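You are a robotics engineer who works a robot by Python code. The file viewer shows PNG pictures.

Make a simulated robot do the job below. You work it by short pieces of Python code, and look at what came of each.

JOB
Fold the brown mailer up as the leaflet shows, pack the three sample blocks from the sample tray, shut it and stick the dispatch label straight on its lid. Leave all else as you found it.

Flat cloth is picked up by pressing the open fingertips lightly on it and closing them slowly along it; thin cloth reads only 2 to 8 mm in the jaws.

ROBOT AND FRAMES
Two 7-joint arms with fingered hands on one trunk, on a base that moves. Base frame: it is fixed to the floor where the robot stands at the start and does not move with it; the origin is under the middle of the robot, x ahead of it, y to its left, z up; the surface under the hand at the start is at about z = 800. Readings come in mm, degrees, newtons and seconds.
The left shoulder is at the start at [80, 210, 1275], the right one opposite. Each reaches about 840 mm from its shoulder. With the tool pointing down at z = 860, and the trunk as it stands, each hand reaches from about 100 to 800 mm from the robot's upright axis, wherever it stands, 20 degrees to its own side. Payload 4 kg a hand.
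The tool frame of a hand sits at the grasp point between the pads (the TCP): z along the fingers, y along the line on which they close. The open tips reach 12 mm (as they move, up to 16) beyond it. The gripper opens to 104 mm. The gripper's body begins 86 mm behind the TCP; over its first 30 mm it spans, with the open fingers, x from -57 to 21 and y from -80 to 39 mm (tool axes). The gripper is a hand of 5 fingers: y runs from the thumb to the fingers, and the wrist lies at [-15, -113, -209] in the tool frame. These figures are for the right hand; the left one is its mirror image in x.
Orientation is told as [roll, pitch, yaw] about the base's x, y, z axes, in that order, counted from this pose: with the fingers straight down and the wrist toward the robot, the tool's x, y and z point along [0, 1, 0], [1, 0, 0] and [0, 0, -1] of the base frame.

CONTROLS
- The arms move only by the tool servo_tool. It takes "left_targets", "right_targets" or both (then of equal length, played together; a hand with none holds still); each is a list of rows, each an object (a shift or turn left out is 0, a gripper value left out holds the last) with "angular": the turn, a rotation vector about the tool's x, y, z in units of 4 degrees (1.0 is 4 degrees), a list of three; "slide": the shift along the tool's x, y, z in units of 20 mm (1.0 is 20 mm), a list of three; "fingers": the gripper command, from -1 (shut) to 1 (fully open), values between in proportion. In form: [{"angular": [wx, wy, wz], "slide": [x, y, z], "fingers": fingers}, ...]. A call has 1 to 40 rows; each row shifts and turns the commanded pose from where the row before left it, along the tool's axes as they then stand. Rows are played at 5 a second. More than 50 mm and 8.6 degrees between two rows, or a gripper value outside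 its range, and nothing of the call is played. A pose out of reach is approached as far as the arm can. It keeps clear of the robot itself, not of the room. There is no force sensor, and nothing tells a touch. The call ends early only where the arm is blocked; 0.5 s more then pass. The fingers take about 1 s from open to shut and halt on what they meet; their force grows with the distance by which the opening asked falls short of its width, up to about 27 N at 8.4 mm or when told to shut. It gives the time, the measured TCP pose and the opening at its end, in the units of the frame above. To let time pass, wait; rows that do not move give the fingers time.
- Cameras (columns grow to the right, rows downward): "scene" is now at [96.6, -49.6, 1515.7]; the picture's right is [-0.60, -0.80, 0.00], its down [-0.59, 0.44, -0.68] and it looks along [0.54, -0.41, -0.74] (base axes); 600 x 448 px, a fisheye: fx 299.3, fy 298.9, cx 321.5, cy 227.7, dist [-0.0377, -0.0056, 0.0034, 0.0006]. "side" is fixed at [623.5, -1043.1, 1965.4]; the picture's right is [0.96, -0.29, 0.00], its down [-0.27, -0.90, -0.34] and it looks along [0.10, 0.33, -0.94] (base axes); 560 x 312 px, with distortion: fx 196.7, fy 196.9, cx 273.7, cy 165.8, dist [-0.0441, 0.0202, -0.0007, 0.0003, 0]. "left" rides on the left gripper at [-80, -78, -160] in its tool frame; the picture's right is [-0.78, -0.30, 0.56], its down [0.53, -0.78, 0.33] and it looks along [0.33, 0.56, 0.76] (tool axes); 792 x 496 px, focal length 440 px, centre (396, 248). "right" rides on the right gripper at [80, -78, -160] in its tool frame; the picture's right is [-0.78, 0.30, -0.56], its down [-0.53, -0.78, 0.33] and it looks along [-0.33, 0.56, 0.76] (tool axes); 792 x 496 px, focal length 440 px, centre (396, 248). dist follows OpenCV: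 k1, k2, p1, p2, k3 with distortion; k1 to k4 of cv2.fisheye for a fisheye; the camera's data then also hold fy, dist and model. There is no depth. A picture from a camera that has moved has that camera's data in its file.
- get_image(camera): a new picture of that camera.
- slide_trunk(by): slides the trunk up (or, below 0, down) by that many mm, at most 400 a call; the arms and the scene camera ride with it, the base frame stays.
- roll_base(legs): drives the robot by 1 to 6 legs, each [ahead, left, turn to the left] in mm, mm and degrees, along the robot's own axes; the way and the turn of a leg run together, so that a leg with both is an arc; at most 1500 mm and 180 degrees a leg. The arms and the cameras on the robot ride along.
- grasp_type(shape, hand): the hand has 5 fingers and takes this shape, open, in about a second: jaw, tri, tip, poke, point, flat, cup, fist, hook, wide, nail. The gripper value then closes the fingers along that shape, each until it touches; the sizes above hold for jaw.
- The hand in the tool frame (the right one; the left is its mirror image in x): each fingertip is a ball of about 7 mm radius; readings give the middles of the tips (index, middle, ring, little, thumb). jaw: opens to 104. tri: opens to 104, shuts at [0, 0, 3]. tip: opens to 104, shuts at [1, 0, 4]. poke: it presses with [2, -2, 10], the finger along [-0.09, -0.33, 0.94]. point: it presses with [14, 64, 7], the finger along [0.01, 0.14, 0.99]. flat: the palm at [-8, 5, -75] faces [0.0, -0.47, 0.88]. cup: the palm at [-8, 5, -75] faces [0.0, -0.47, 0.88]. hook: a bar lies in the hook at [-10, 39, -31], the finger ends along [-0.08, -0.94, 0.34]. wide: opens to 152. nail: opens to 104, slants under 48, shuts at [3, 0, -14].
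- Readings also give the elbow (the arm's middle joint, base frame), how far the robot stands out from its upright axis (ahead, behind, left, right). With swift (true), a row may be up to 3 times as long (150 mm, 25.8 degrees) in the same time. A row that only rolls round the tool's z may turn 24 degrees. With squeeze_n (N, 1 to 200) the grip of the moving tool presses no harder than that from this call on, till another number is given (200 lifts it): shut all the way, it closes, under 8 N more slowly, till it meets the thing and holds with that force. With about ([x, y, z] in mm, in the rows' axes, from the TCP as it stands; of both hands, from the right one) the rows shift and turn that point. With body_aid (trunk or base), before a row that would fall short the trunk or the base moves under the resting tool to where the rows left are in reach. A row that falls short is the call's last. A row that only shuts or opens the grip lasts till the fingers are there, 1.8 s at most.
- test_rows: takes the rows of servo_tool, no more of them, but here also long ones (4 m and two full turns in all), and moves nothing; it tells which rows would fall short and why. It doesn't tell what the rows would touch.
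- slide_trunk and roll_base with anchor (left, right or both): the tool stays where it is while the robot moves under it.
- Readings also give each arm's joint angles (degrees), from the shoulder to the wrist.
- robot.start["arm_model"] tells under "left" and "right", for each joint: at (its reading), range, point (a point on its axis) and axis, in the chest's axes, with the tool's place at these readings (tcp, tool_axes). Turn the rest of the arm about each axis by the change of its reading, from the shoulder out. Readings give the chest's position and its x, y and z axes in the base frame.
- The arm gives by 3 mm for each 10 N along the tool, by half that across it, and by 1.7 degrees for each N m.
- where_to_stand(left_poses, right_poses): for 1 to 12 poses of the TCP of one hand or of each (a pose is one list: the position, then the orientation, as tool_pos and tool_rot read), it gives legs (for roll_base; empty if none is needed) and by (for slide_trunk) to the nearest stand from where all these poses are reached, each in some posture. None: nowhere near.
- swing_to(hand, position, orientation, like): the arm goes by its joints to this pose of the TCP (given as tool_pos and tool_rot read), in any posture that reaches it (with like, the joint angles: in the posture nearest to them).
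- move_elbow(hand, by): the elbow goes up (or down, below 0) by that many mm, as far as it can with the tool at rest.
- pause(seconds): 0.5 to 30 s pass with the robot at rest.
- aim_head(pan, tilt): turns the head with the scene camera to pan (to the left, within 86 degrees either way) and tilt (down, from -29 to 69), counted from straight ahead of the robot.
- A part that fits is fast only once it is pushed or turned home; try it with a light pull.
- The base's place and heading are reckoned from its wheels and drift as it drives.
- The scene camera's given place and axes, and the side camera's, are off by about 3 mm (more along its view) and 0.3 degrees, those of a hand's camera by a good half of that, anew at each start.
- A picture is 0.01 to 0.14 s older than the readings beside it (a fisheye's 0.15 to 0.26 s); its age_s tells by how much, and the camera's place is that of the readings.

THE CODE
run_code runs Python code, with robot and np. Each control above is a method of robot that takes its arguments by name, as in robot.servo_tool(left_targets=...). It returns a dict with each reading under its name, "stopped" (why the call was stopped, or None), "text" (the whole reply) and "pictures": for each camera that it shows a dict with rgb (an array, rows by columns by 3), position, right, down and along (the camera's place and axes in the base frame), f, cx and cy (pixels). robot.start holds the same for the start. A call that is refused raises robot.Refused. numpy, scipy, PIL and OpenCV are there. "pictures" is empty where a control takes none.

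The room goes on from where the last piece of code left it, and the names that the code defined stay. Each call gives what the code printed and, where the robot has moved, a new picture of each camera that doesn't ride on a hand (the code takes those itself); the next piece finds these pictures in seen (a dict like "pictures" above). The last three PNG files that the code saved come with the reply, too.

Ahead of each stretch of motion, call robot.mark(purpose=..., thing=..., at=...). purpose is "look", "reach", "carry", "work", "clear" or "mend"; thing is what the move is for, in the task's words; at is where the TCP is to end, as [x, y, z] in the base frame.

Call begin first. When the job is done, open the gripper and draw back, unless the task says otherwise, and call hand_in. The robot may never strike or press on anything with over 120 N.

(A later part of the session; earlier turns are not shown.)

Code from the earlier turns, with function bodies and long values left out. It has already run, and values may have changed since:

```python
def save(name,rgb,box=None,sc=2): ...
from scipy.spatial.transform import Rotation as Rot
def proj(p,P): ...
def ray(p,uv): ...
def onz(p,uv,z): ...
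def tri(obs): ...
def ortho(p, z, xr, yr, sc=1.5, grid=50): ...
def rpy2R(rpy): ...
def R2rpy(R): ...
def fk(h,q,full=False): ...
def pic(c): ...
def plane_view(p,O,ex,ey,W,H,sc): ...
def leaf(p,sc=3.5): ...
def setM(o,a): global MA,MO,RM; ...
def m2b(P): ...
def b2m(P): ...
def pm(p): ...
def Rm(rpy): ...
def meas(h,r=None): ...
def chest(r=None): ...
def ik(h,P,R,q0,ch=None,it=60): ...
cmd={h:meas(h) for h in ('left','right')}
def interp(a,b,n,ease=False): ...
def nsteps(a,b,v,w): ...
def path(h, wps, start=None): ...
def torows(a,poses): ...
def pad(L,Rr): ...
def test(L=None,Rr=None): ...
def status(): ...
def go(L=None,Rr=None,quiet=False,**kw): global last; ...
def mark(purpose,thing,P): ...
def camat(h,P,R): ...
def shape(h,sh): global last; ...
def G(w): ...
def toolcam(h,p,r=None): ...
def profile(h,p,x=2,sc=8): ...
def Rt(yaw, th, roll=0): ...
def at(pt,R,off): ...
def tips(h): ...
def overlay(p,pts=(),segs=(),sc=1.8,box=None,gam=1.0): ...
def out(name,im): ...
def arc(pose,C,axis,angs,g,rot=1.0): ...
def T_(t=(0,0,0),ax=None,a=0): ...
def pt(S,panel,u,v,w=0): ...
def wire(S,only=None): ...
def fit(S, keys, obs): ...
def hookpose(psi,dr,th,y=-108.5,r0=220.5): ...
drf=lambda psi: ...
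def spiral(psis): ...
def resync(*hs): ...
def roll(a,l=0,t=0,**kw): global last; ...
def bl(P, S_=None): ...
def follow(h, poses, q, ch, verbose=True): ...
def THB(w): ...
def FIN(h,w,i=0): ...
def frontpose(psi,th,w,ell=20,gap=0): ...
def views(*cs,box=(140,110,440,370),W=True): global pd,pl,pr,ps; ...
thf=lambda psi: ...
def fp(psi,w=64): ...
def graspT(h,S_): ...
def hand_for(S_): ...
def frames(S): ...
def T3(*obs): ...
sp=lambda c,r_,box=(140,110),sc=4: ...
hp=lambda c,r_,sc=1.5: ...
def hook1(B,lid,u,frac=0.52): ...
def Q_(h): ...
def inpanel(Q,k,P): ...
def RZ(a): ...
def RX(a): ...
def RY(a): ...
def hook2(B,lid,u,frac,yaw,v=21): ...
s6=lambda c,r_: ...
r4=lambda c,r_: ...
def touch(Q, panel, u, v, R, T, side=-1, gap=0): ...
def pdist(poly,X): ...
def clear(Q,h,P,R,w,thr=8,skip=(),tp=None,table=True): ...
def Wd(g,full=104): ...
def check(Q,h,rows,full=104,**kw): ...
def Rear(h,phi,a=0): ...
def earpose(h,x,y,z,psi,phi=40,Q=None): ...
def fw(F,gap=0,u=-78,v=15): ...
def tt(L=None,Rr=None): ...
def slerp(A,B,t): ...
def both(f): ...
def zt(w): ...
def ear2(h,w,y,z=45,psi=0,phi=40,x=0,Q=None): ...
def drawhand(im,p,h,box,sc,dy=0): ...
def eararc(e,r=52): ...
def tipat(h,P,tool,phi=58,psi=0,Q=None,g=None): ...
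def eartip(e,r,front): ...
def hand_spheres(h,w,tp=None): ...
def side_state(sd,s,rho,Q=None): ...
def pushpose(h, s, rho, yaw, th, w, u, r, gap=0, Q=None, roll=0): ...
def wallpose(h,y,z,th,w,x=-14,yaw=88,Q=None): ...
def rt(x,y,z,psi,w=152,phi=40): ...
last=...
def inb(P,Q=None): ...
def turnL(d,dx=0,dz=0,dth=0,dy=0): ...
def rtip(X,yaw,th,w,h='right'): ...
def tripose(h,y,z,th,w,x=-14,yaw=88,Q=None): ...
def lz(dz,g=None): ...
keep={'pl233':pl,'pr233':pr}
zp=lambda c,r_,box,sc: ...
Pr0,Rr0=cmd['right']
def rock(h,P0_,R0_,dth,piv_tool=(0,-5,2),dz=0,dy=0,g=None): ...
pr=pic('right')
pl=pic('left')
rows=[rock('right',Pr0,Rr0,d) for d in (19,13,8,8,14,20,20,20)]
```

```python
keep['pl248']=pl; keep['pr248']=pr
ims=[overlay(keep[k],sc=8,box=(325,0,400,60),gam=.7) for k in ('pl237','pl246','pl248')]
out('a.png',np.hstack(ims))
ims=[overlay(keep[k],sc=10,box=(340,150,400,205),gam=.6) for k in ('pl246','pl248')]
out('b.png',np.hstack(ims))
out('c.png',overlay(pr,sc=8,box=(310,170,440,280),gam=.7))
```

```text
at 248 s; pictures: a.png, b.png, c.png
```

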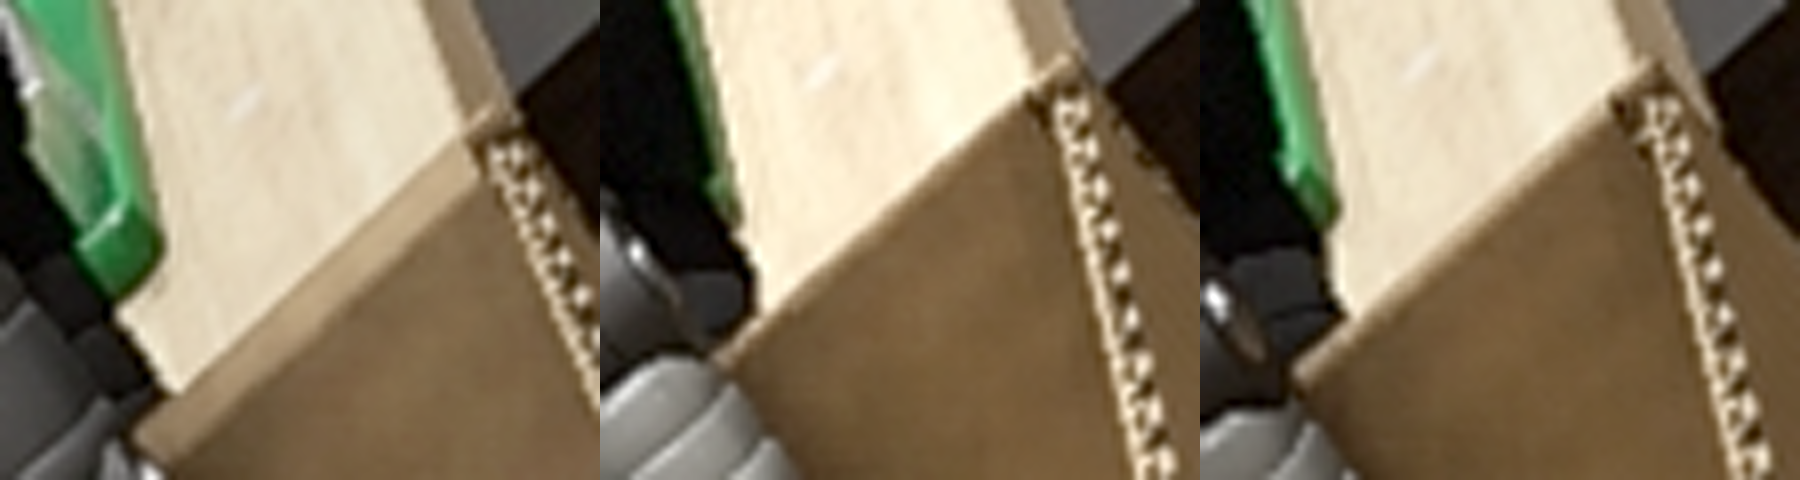

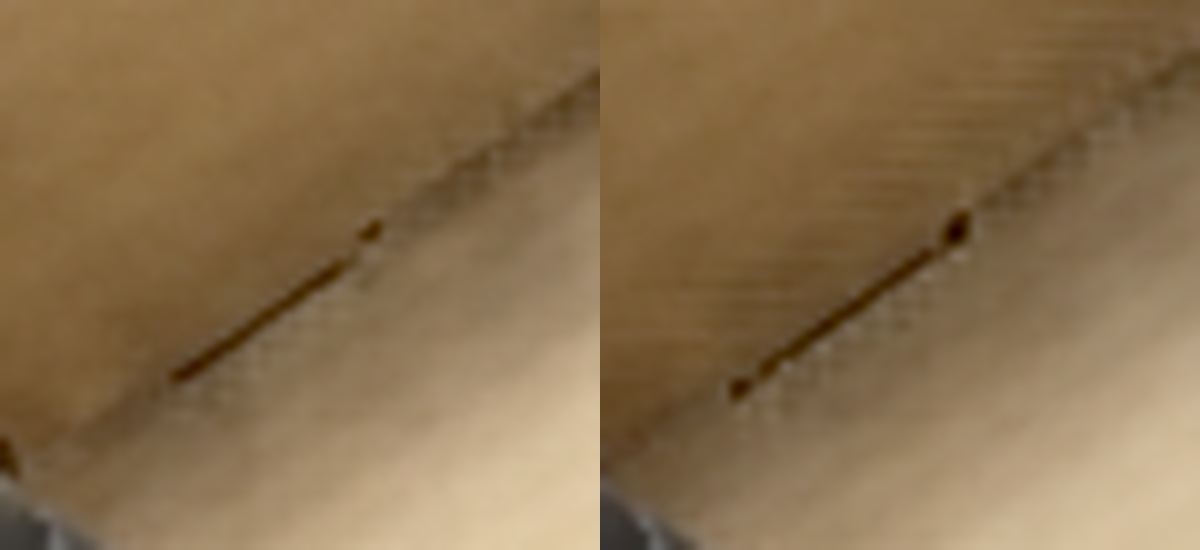

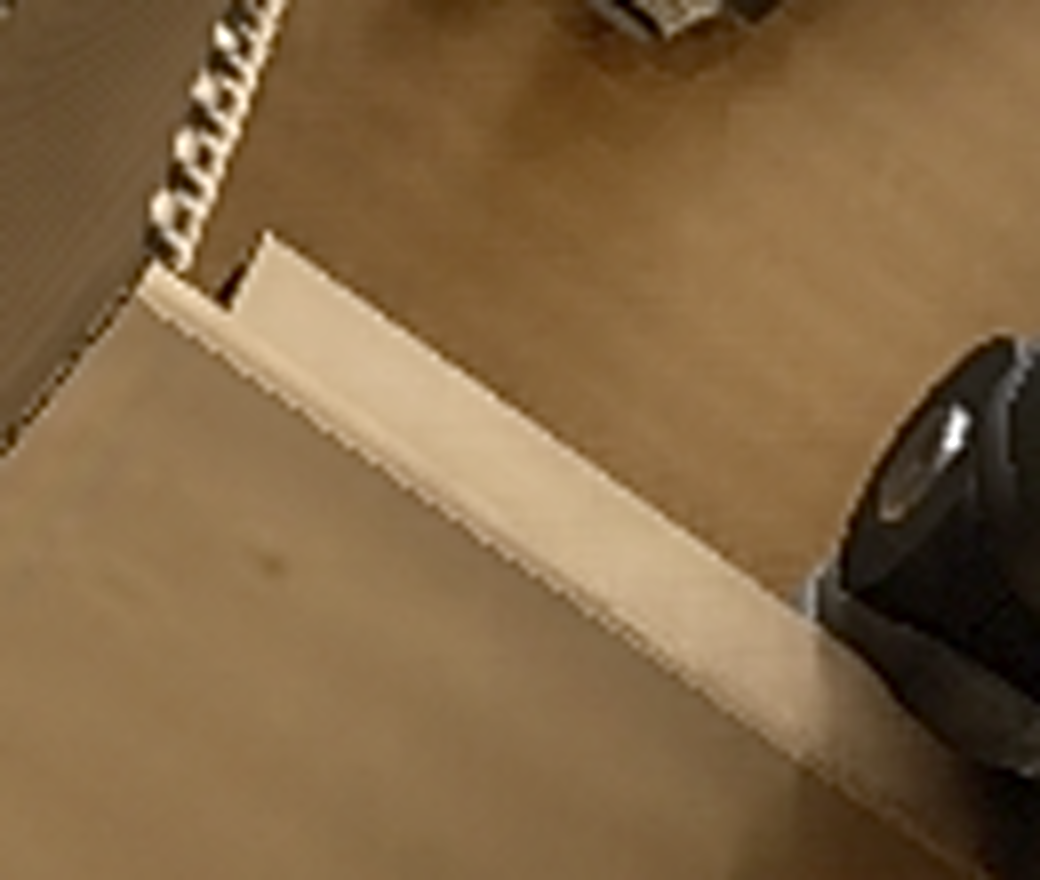

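```python
rows=[rock('right',Pr0,Rr0,d,dz=z_) for d,z_ in ((14,-1),(8,-2),(2,-3),(-3,-4),(-7,-4),(-7,-4))]
print(tt(None,rows))
mark('work','right roll-over panel of the mailer',rows[-1][0])
go(None,rows)
print(last['right_fingertips'])
views('left',W=False); keep['pl250']=pl
out('b.png',np.hstack([overlay(keep[k],sc=10,box=(340,150,400,205),gam=.6) for k in ('pl248','pl250')])); out('c.png',np.hstack([overlay(keep[k],sc=8,box=(325,0,400,60),gam=.7) for k in ('pl237','pl248','pl250')]))
```

```text
every row is in reach
left pos [-180.8  138.2  873.1] rpy [  0.2 -10.  -87.3] err [-0.3  2.2  1.1] [ 0.  -0.2 -0. ] w 6.1 tri q [-102  -34   90   99 -101   81  108]
right pos [-177.1  -76.8  871.1] rpy [-0.2 -3.5 89.3] err [ 0.6 -0.7  3.2] [ 0.5 -0.2 -0.1] w 11.9 wide q [  20    9  -23  101   45 -101  -73]
[[4.7, 10.3, 1.8], [-11.1, 10.2, 1.2], [-27.5, 11.7, -0.6], [-42.0, 12.5, -13.5], [-0.2, -8.2, 1.0]]
at 249 s; pictures: scene, side, a.png, b.png, c.png
```

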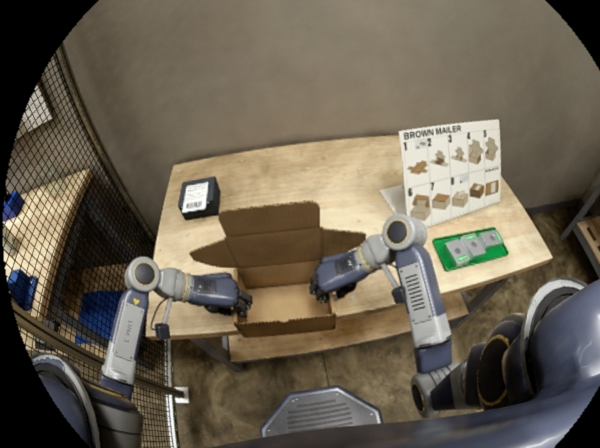

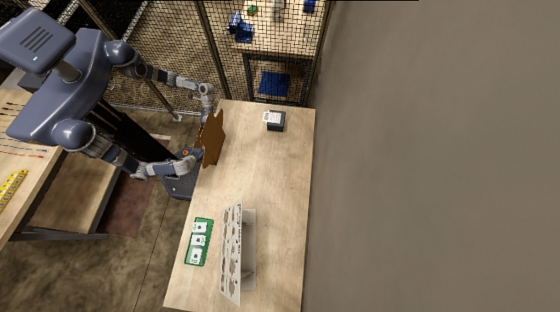

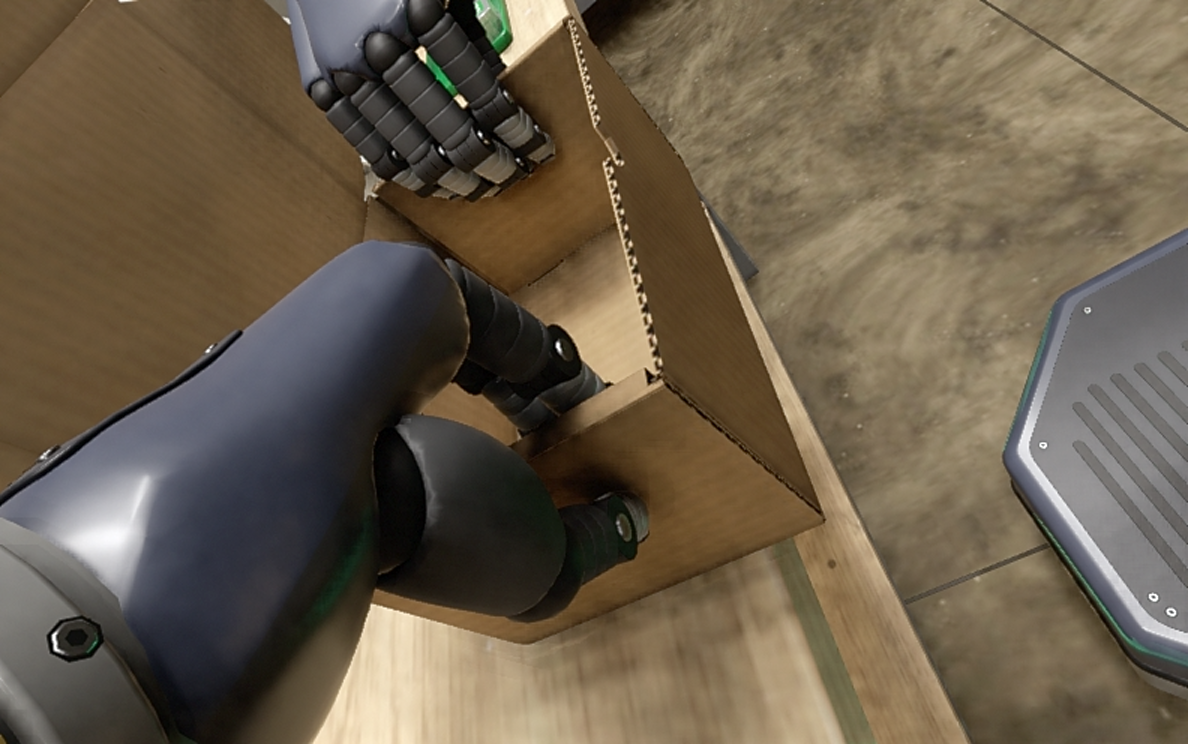

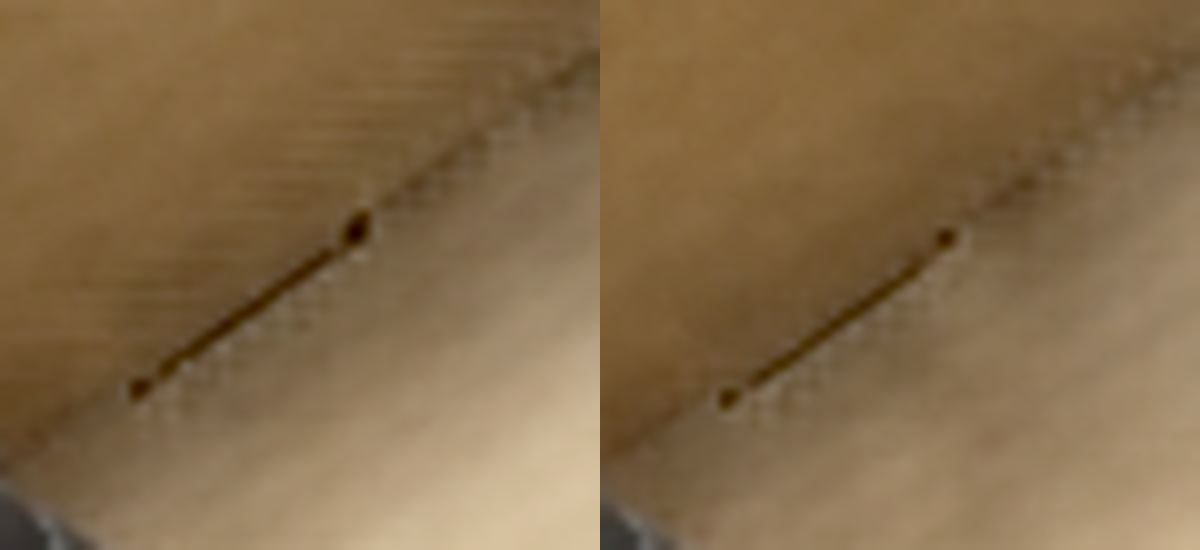

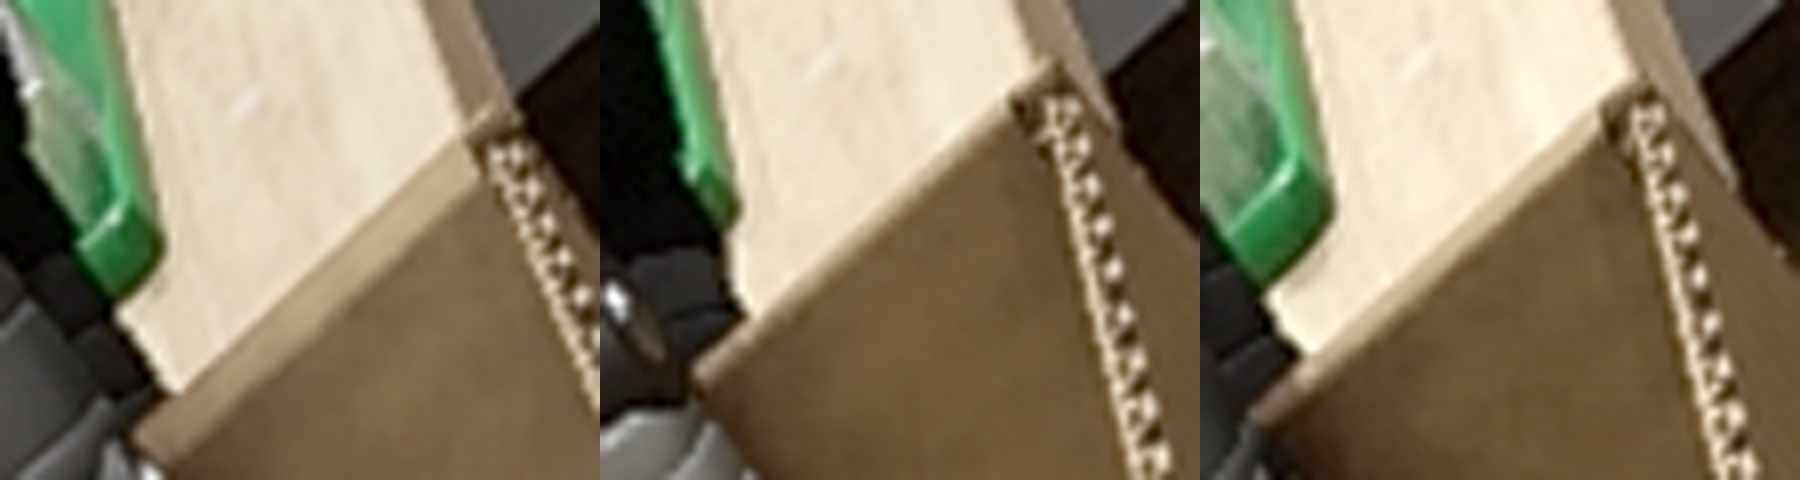

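```python
rows=[rock('right',Pr0,Rr0,d,dz=z_) for d,z_ in ((-7,-5),(-6,-8),(-5,-11),(-4,-14),(-4,-14))]
mark('work','right roll-over panel of the mailer',rows[-1][0])
go(None,rows,squeeze_n=6)
print(last['right_fingertips'])
views('left',W=False); keep['pl251']=pl
out('b.png',np.hstack([overlay(keep[k],sc=10,box=(340,150,400,205),gam=.6) for k in ('pl250','pl251')])); out('c.png',np.hstack([overlay(keep[k],sc=8,box=(325,0,400,60),gam=.7) for k in ('pl237','pl250','pl251')]))
```

```text
left pos [-180.8  138.2  873.1] rpy [  0.2 -10.1 -87.4] err [-0.3  2.2  1.1] [-0.1 -0.2 -0.1] w 6.1 tri q [-102  -34   90   99 -101   81  108]
right pos [-176.3  -76.5  861.4] rpy [-0.1 -6.  89.5] err [ 1.4 -0.3  3.2] [-0.  -0.1  0.1] w 12.0 wide q [  20    8  -22   99   47 -100  -77]
[[5.5, 12.3, 4.2], [-10.5, 12.3, 2.0], [-27.0, 12.8, -0.4], [-42.9, 15.6, -13.8], [-0.3, -9.1, 2.8]]
at 250 s; pictures: scene, side, a.png, b.png, c.png
```

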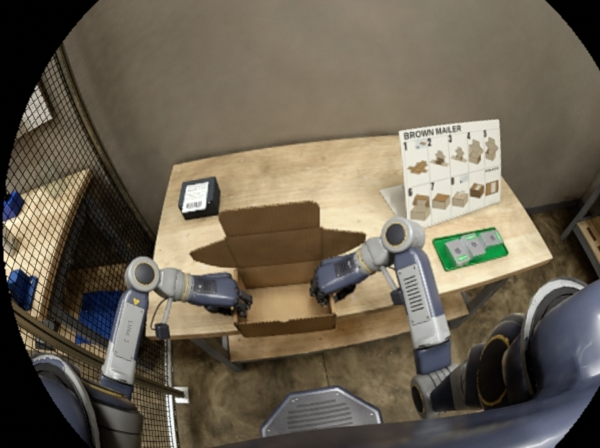

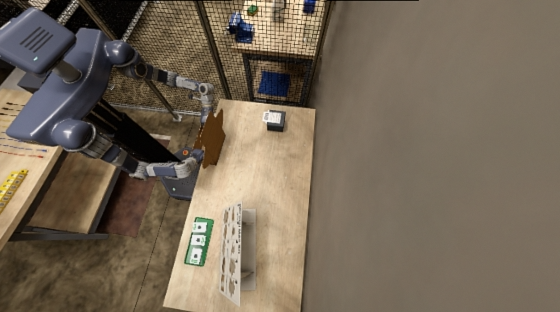

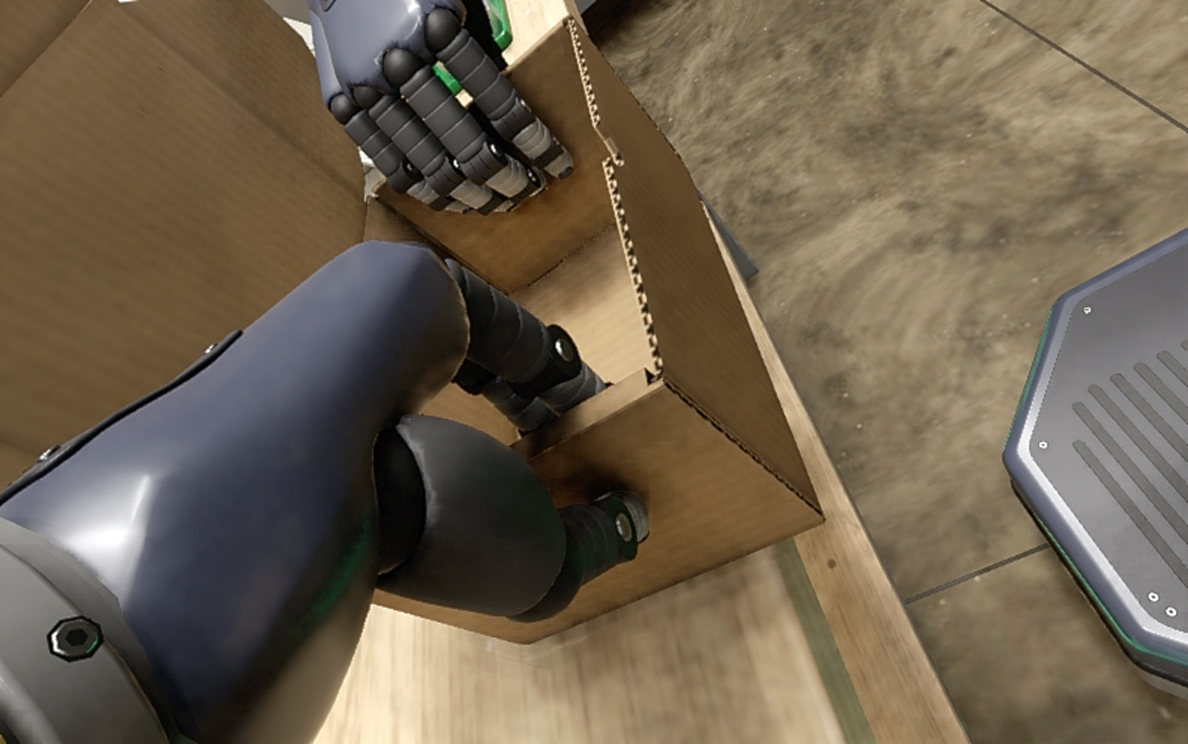

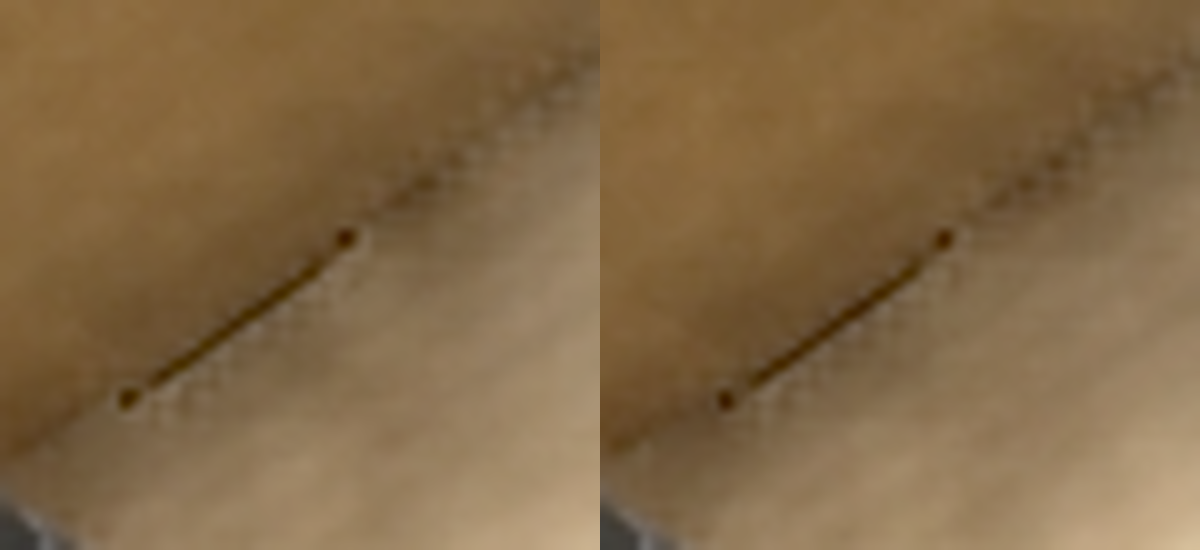

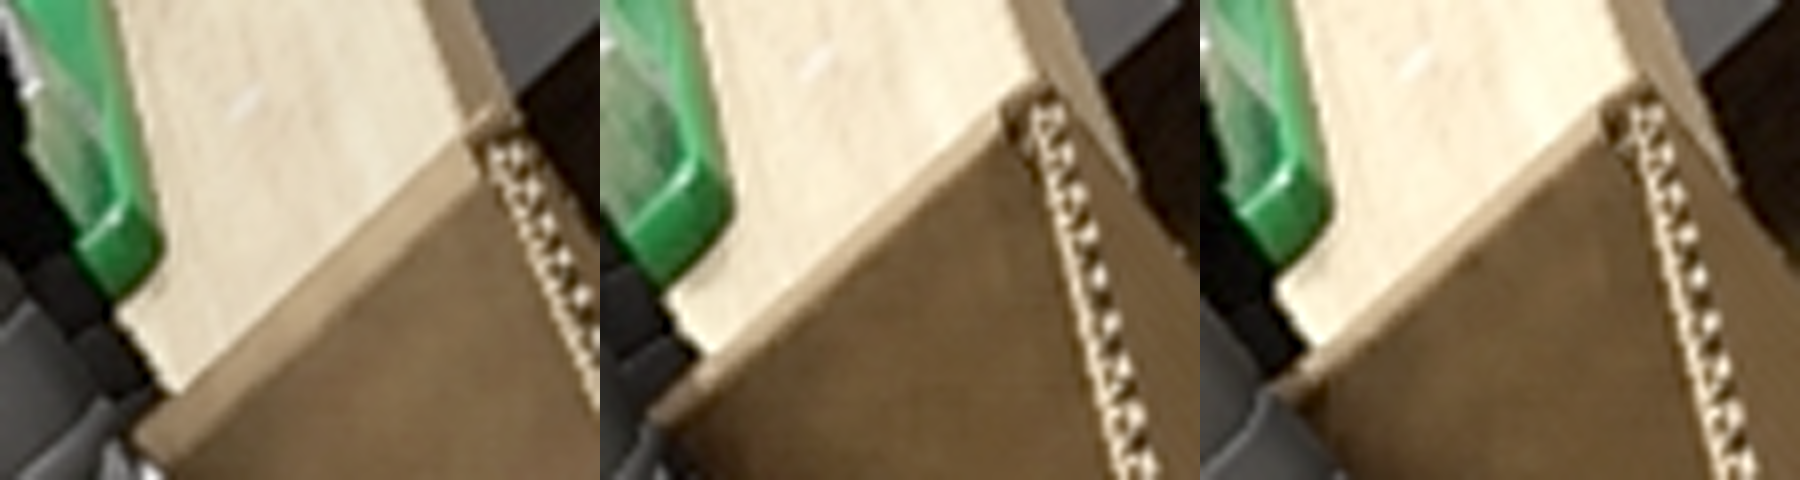

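```python
mark('work','right roll-over panel of the mailer',rock('right',Pr0,Rr0,-2,dz=-44)[0])
z_=-14
for k in range(3):
    rows=[rock('right',Pr0,Rr0,-2,dz=z_-d) for d in (4,8)]; z_-=8
    go(None,rows,quiet=True)
    P_,R_=meas('right'); e=P_-cmd['right'][0]
    print(z_,P_.round(1),e.round(1),np.degrees(Rot.from_matrix(R_@cmd['right'][1].T).as_rotvec()).round(1),last['right_fingertips'])
    if e[2]>5.5 or abs(e[1])>3: break
views('left',W=False); keep['pl252']=pl
out('b.png',np.hstack([overlay(keep[k],sc=10,box=(340,150,400,205),gam=.6) for k in ('pl251','pl252')])); out('c.png',overlay(pr,sc=1.5,gam=.7))
```

```text
-22 [-175.6  -77.2  854.3] [ 2.2 -0.9  4. ] [ 0.1 -0.2 -0.2] [[6.2, 13.1, 3.2], [-11.2, 12.5, 2.7], [-27.0, 12.8, -0.4], [-43.1, 16.2, -13.2], [-0.6, -10.0, 2.3]]
-30 [-176.2  -76.7  844.7] [ 1.6 -0.4  2.4] [ 0.1 -0.1 -0.1] [[6.2, 13.1, 3.2], [-11.2, 12.5, 2.7], [-27.0, 12.8, -0.4], [-43.1, 16.2, -13.2], [-0.6, -10.0, 2.3]]
-38 [-175.8  -76.6  837.2] [ 2.  -0.3  2.9] [ 0.2 -0.2 -0.2] [[6.2, 13.1, 3.2], [-11.2, 12.5, 2.7], [-27.0, 12.8, -0.4], [-43.1, 16.2, -13.2], [0.3, -8.7, 2.2]]
at 253 s; pictures: scene, side, a.png, b.png, c.png
```

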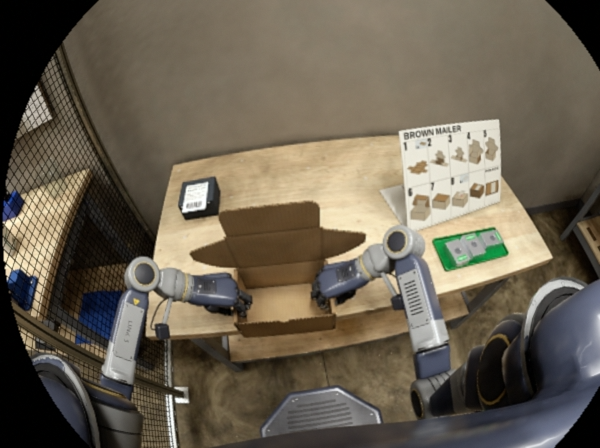

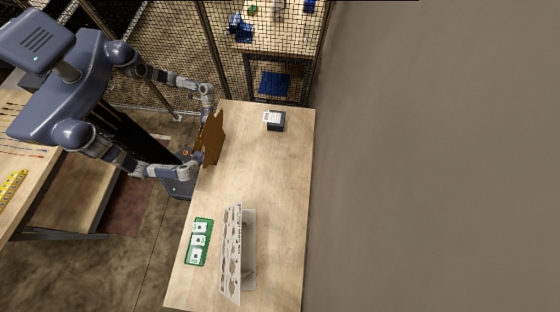

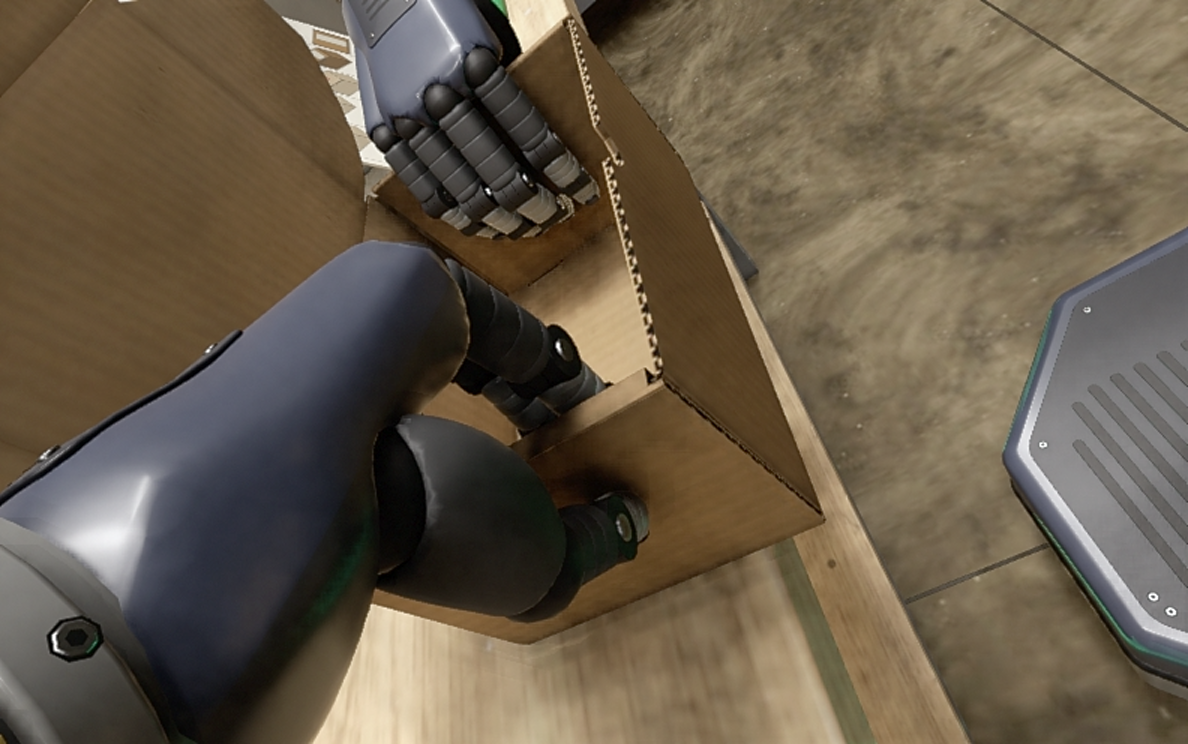

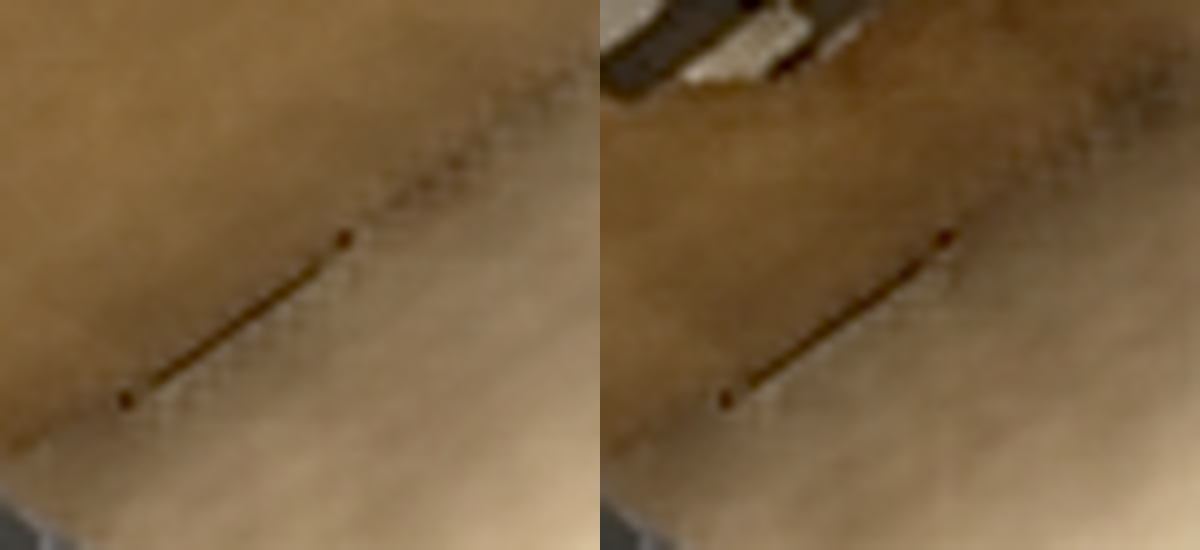

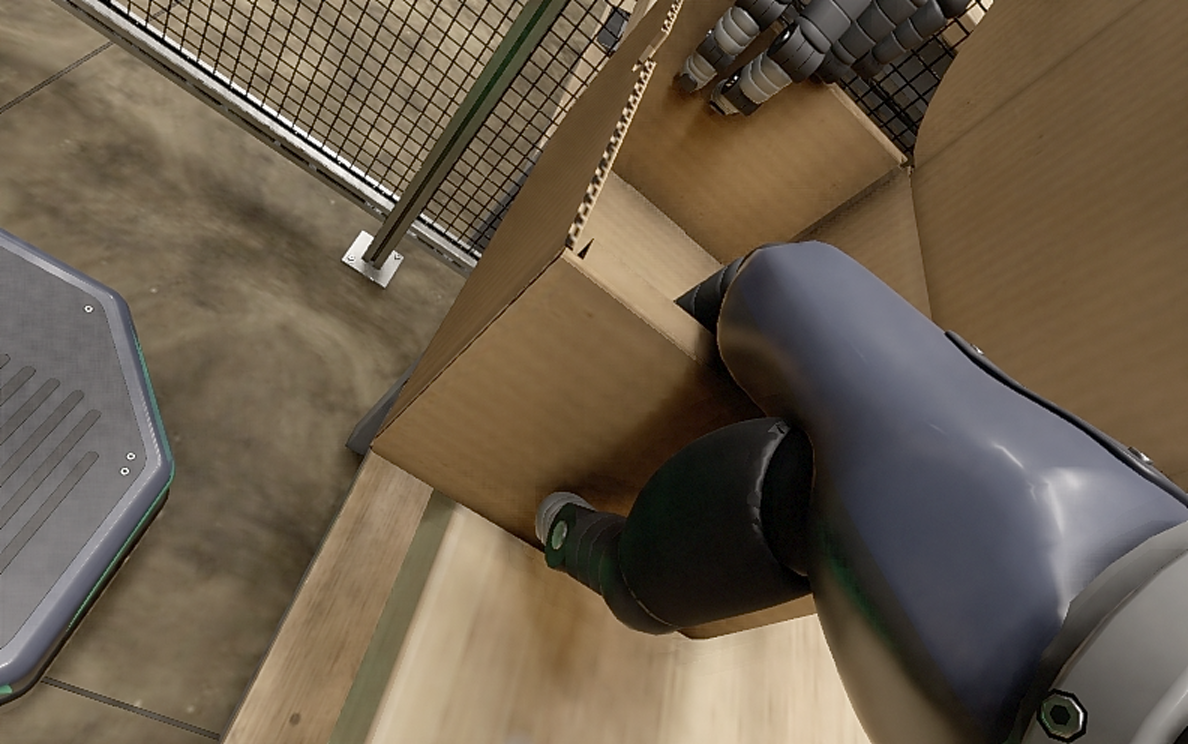

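```python
go(None,[rock('right',Pr0,Rr0,-2,dz=z_)]*3,quiet=True,squeeze_n=200)
print(last['right_fingertips']); keep['pl253']=pic('left')
for k in range(4):
    rows=[rock('right',Pr0,Rr0,-2,dz=z_-d) for d in (2.5,5)]; z_-=5
    go(None,rows,quiet=True,squeeze_n=7)
    P_,R_=meas('right'); e=P_-cmd['right'][0]
    print(z_,P_.round(1),e.round(1),np.degrees(Rot.from_matrix(R_@cmd['right'][1].T).as_rotvec()).round(1),last['right_fingertips'])
    if e[2]>9 or abs(e[1])>4: break
views('left',W=False); keep['pl254']=pl
out('b.png',np.hstack([overlay(keep[k],sc=10,box=(340,150,400,205),gam=.6) for k in ('pl252','pl253','pl254')])); out('c.png',np.hstack([overlay(keep[k],sc=8,box=(325,0,400,60),gam=.7) for k in ('pl252','pl253','pl254')]))
```

```text
[[7.7, 11.5, 4.1], [-11.5, 12.2, 2.9], [-26.4, 10.3, 0.6], [-43.1, 15.1, -13.1], [0.6, -7.1, 1.2]]
-43 [-175.3  -76.5  837.1] [ 2.5 -0.2  7.8] [ 0.3 -0.6 -0. ] [[8.0, 10.7, 3.0], [-11.5, 12.2, 2.9], [-28.7, 11.0, -0.1], [-43.2, 14.1, -13.3], [0.9, -7.9, 1.7]]
-48 [-177.5  -76.2  830.8] [0.3 0.1 6.5] [ 0.3 -0.6 -0. ] [[6.9, 11.1, 4.0], [-11.5, 12.2, 2.9], [-28.7, 11.0, -0.1], [-42.9, 14.6, -13.0], [1.5, -8.9, 1.4]]
-53 [-176.   -76.4  830. ] [ 1.8 -0.1 10.7] [ 0.5 -0.7  0.1] [[6.2, 10.6, 2.9], [-11.5, 12.2, 2.9], [-28.7, 11.0, -0.1], [-42.9, 14.6, -13.0], [1.5, -8.9, 1.4]]
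at 256 s; pictures: scene, side, a.png, b.png, c.png
```

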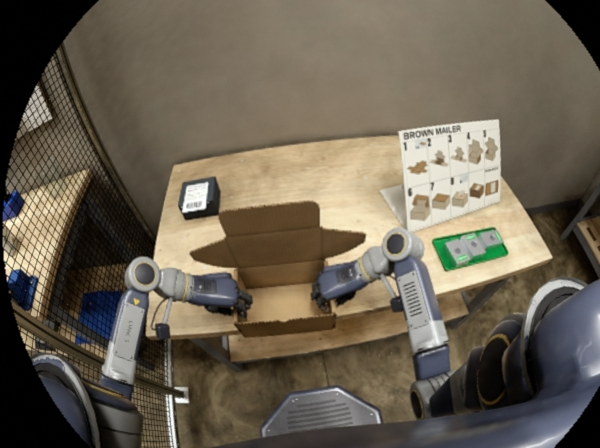

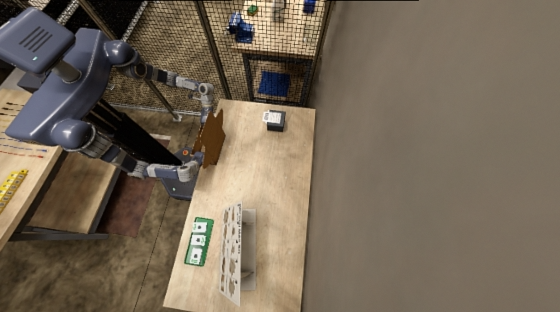

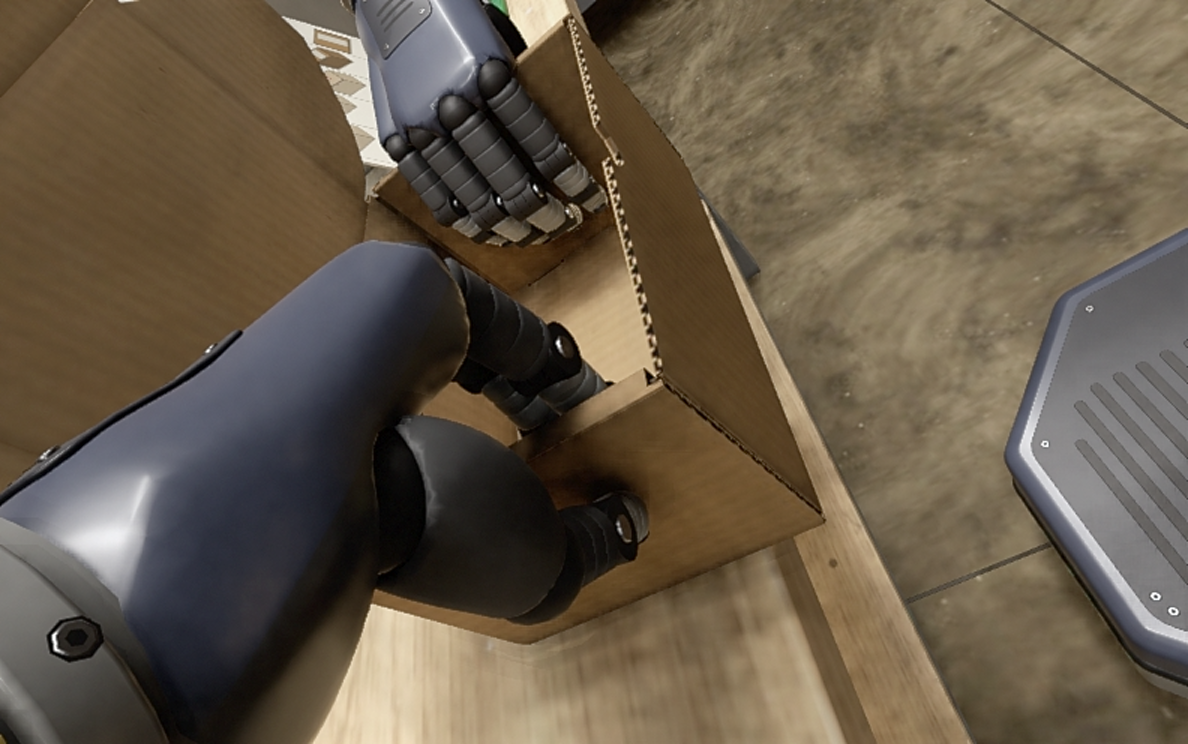

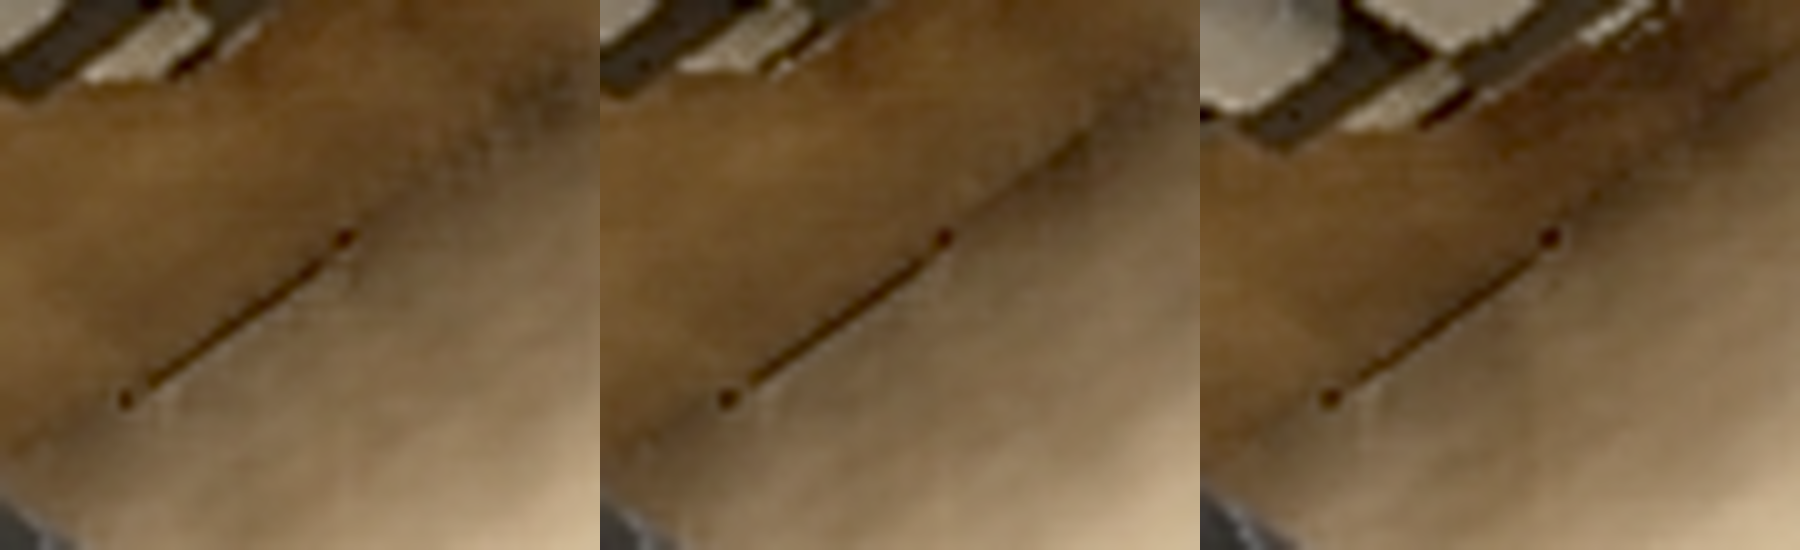

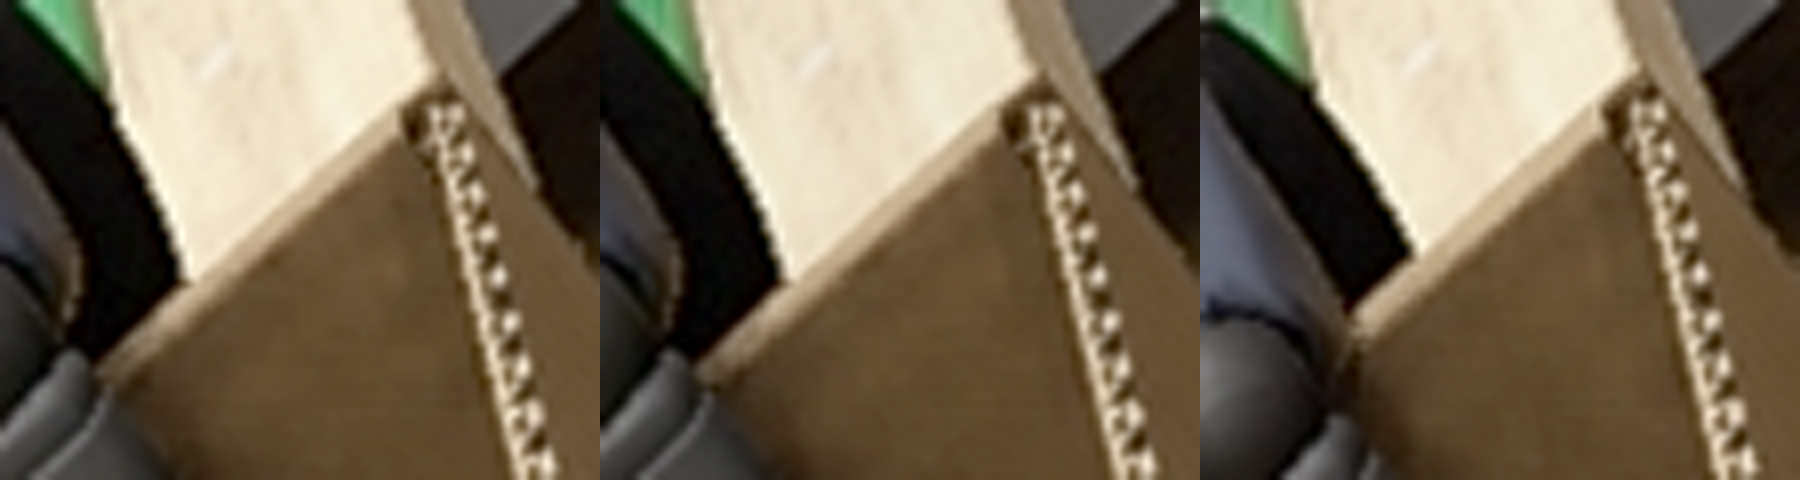

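```python
rows=[rock('right',Pr0,Rr0,-2,dz=z_-d) for d in (2,4,4,4,4)]; z_-=4
go(None,rows)
print(last['right_fingertips'])
views('left',W=False); keep['pl257']=pl
out('b.png',np.hstack([overlay(keep[k],sc=10,box=(340,150,400,205),gam=.6) for k in ('pl254','pl257')])); out('c.png',np.hstack([overlay(keep[k],sc=8,box=(325,0,400,60),gam=.7) for k in ('pl254','pl257')]))
```

```text
left pos [-181.1  138.1  873. ] rpy [  0.4 -10.1 -87.4] err [-0.6  2.2  1. ] [-0.1 -0.4 -0.1] w 7.4 tri q [-102  -34   90   99 -101   81  108]
right pos [-177.1  -76.   828.9] rpy [-0.8 -8.4 89.5] err [ 0.6  0.3 13.6] [ 0.4 -0.8 -0. ] w 11.7 wide q [ 21   6 -21  93  48 -95 -84]
[[6.2, 10.7, 2.0], [-11.5, 12.2, 2.9], [-28.7, 11.0, -0.1], [-42.9, 14.6, -13.0], [0.2, -9.3, 1.2]]
at 257 s; pictures: scene, side, a.png, b.png, c.png
```

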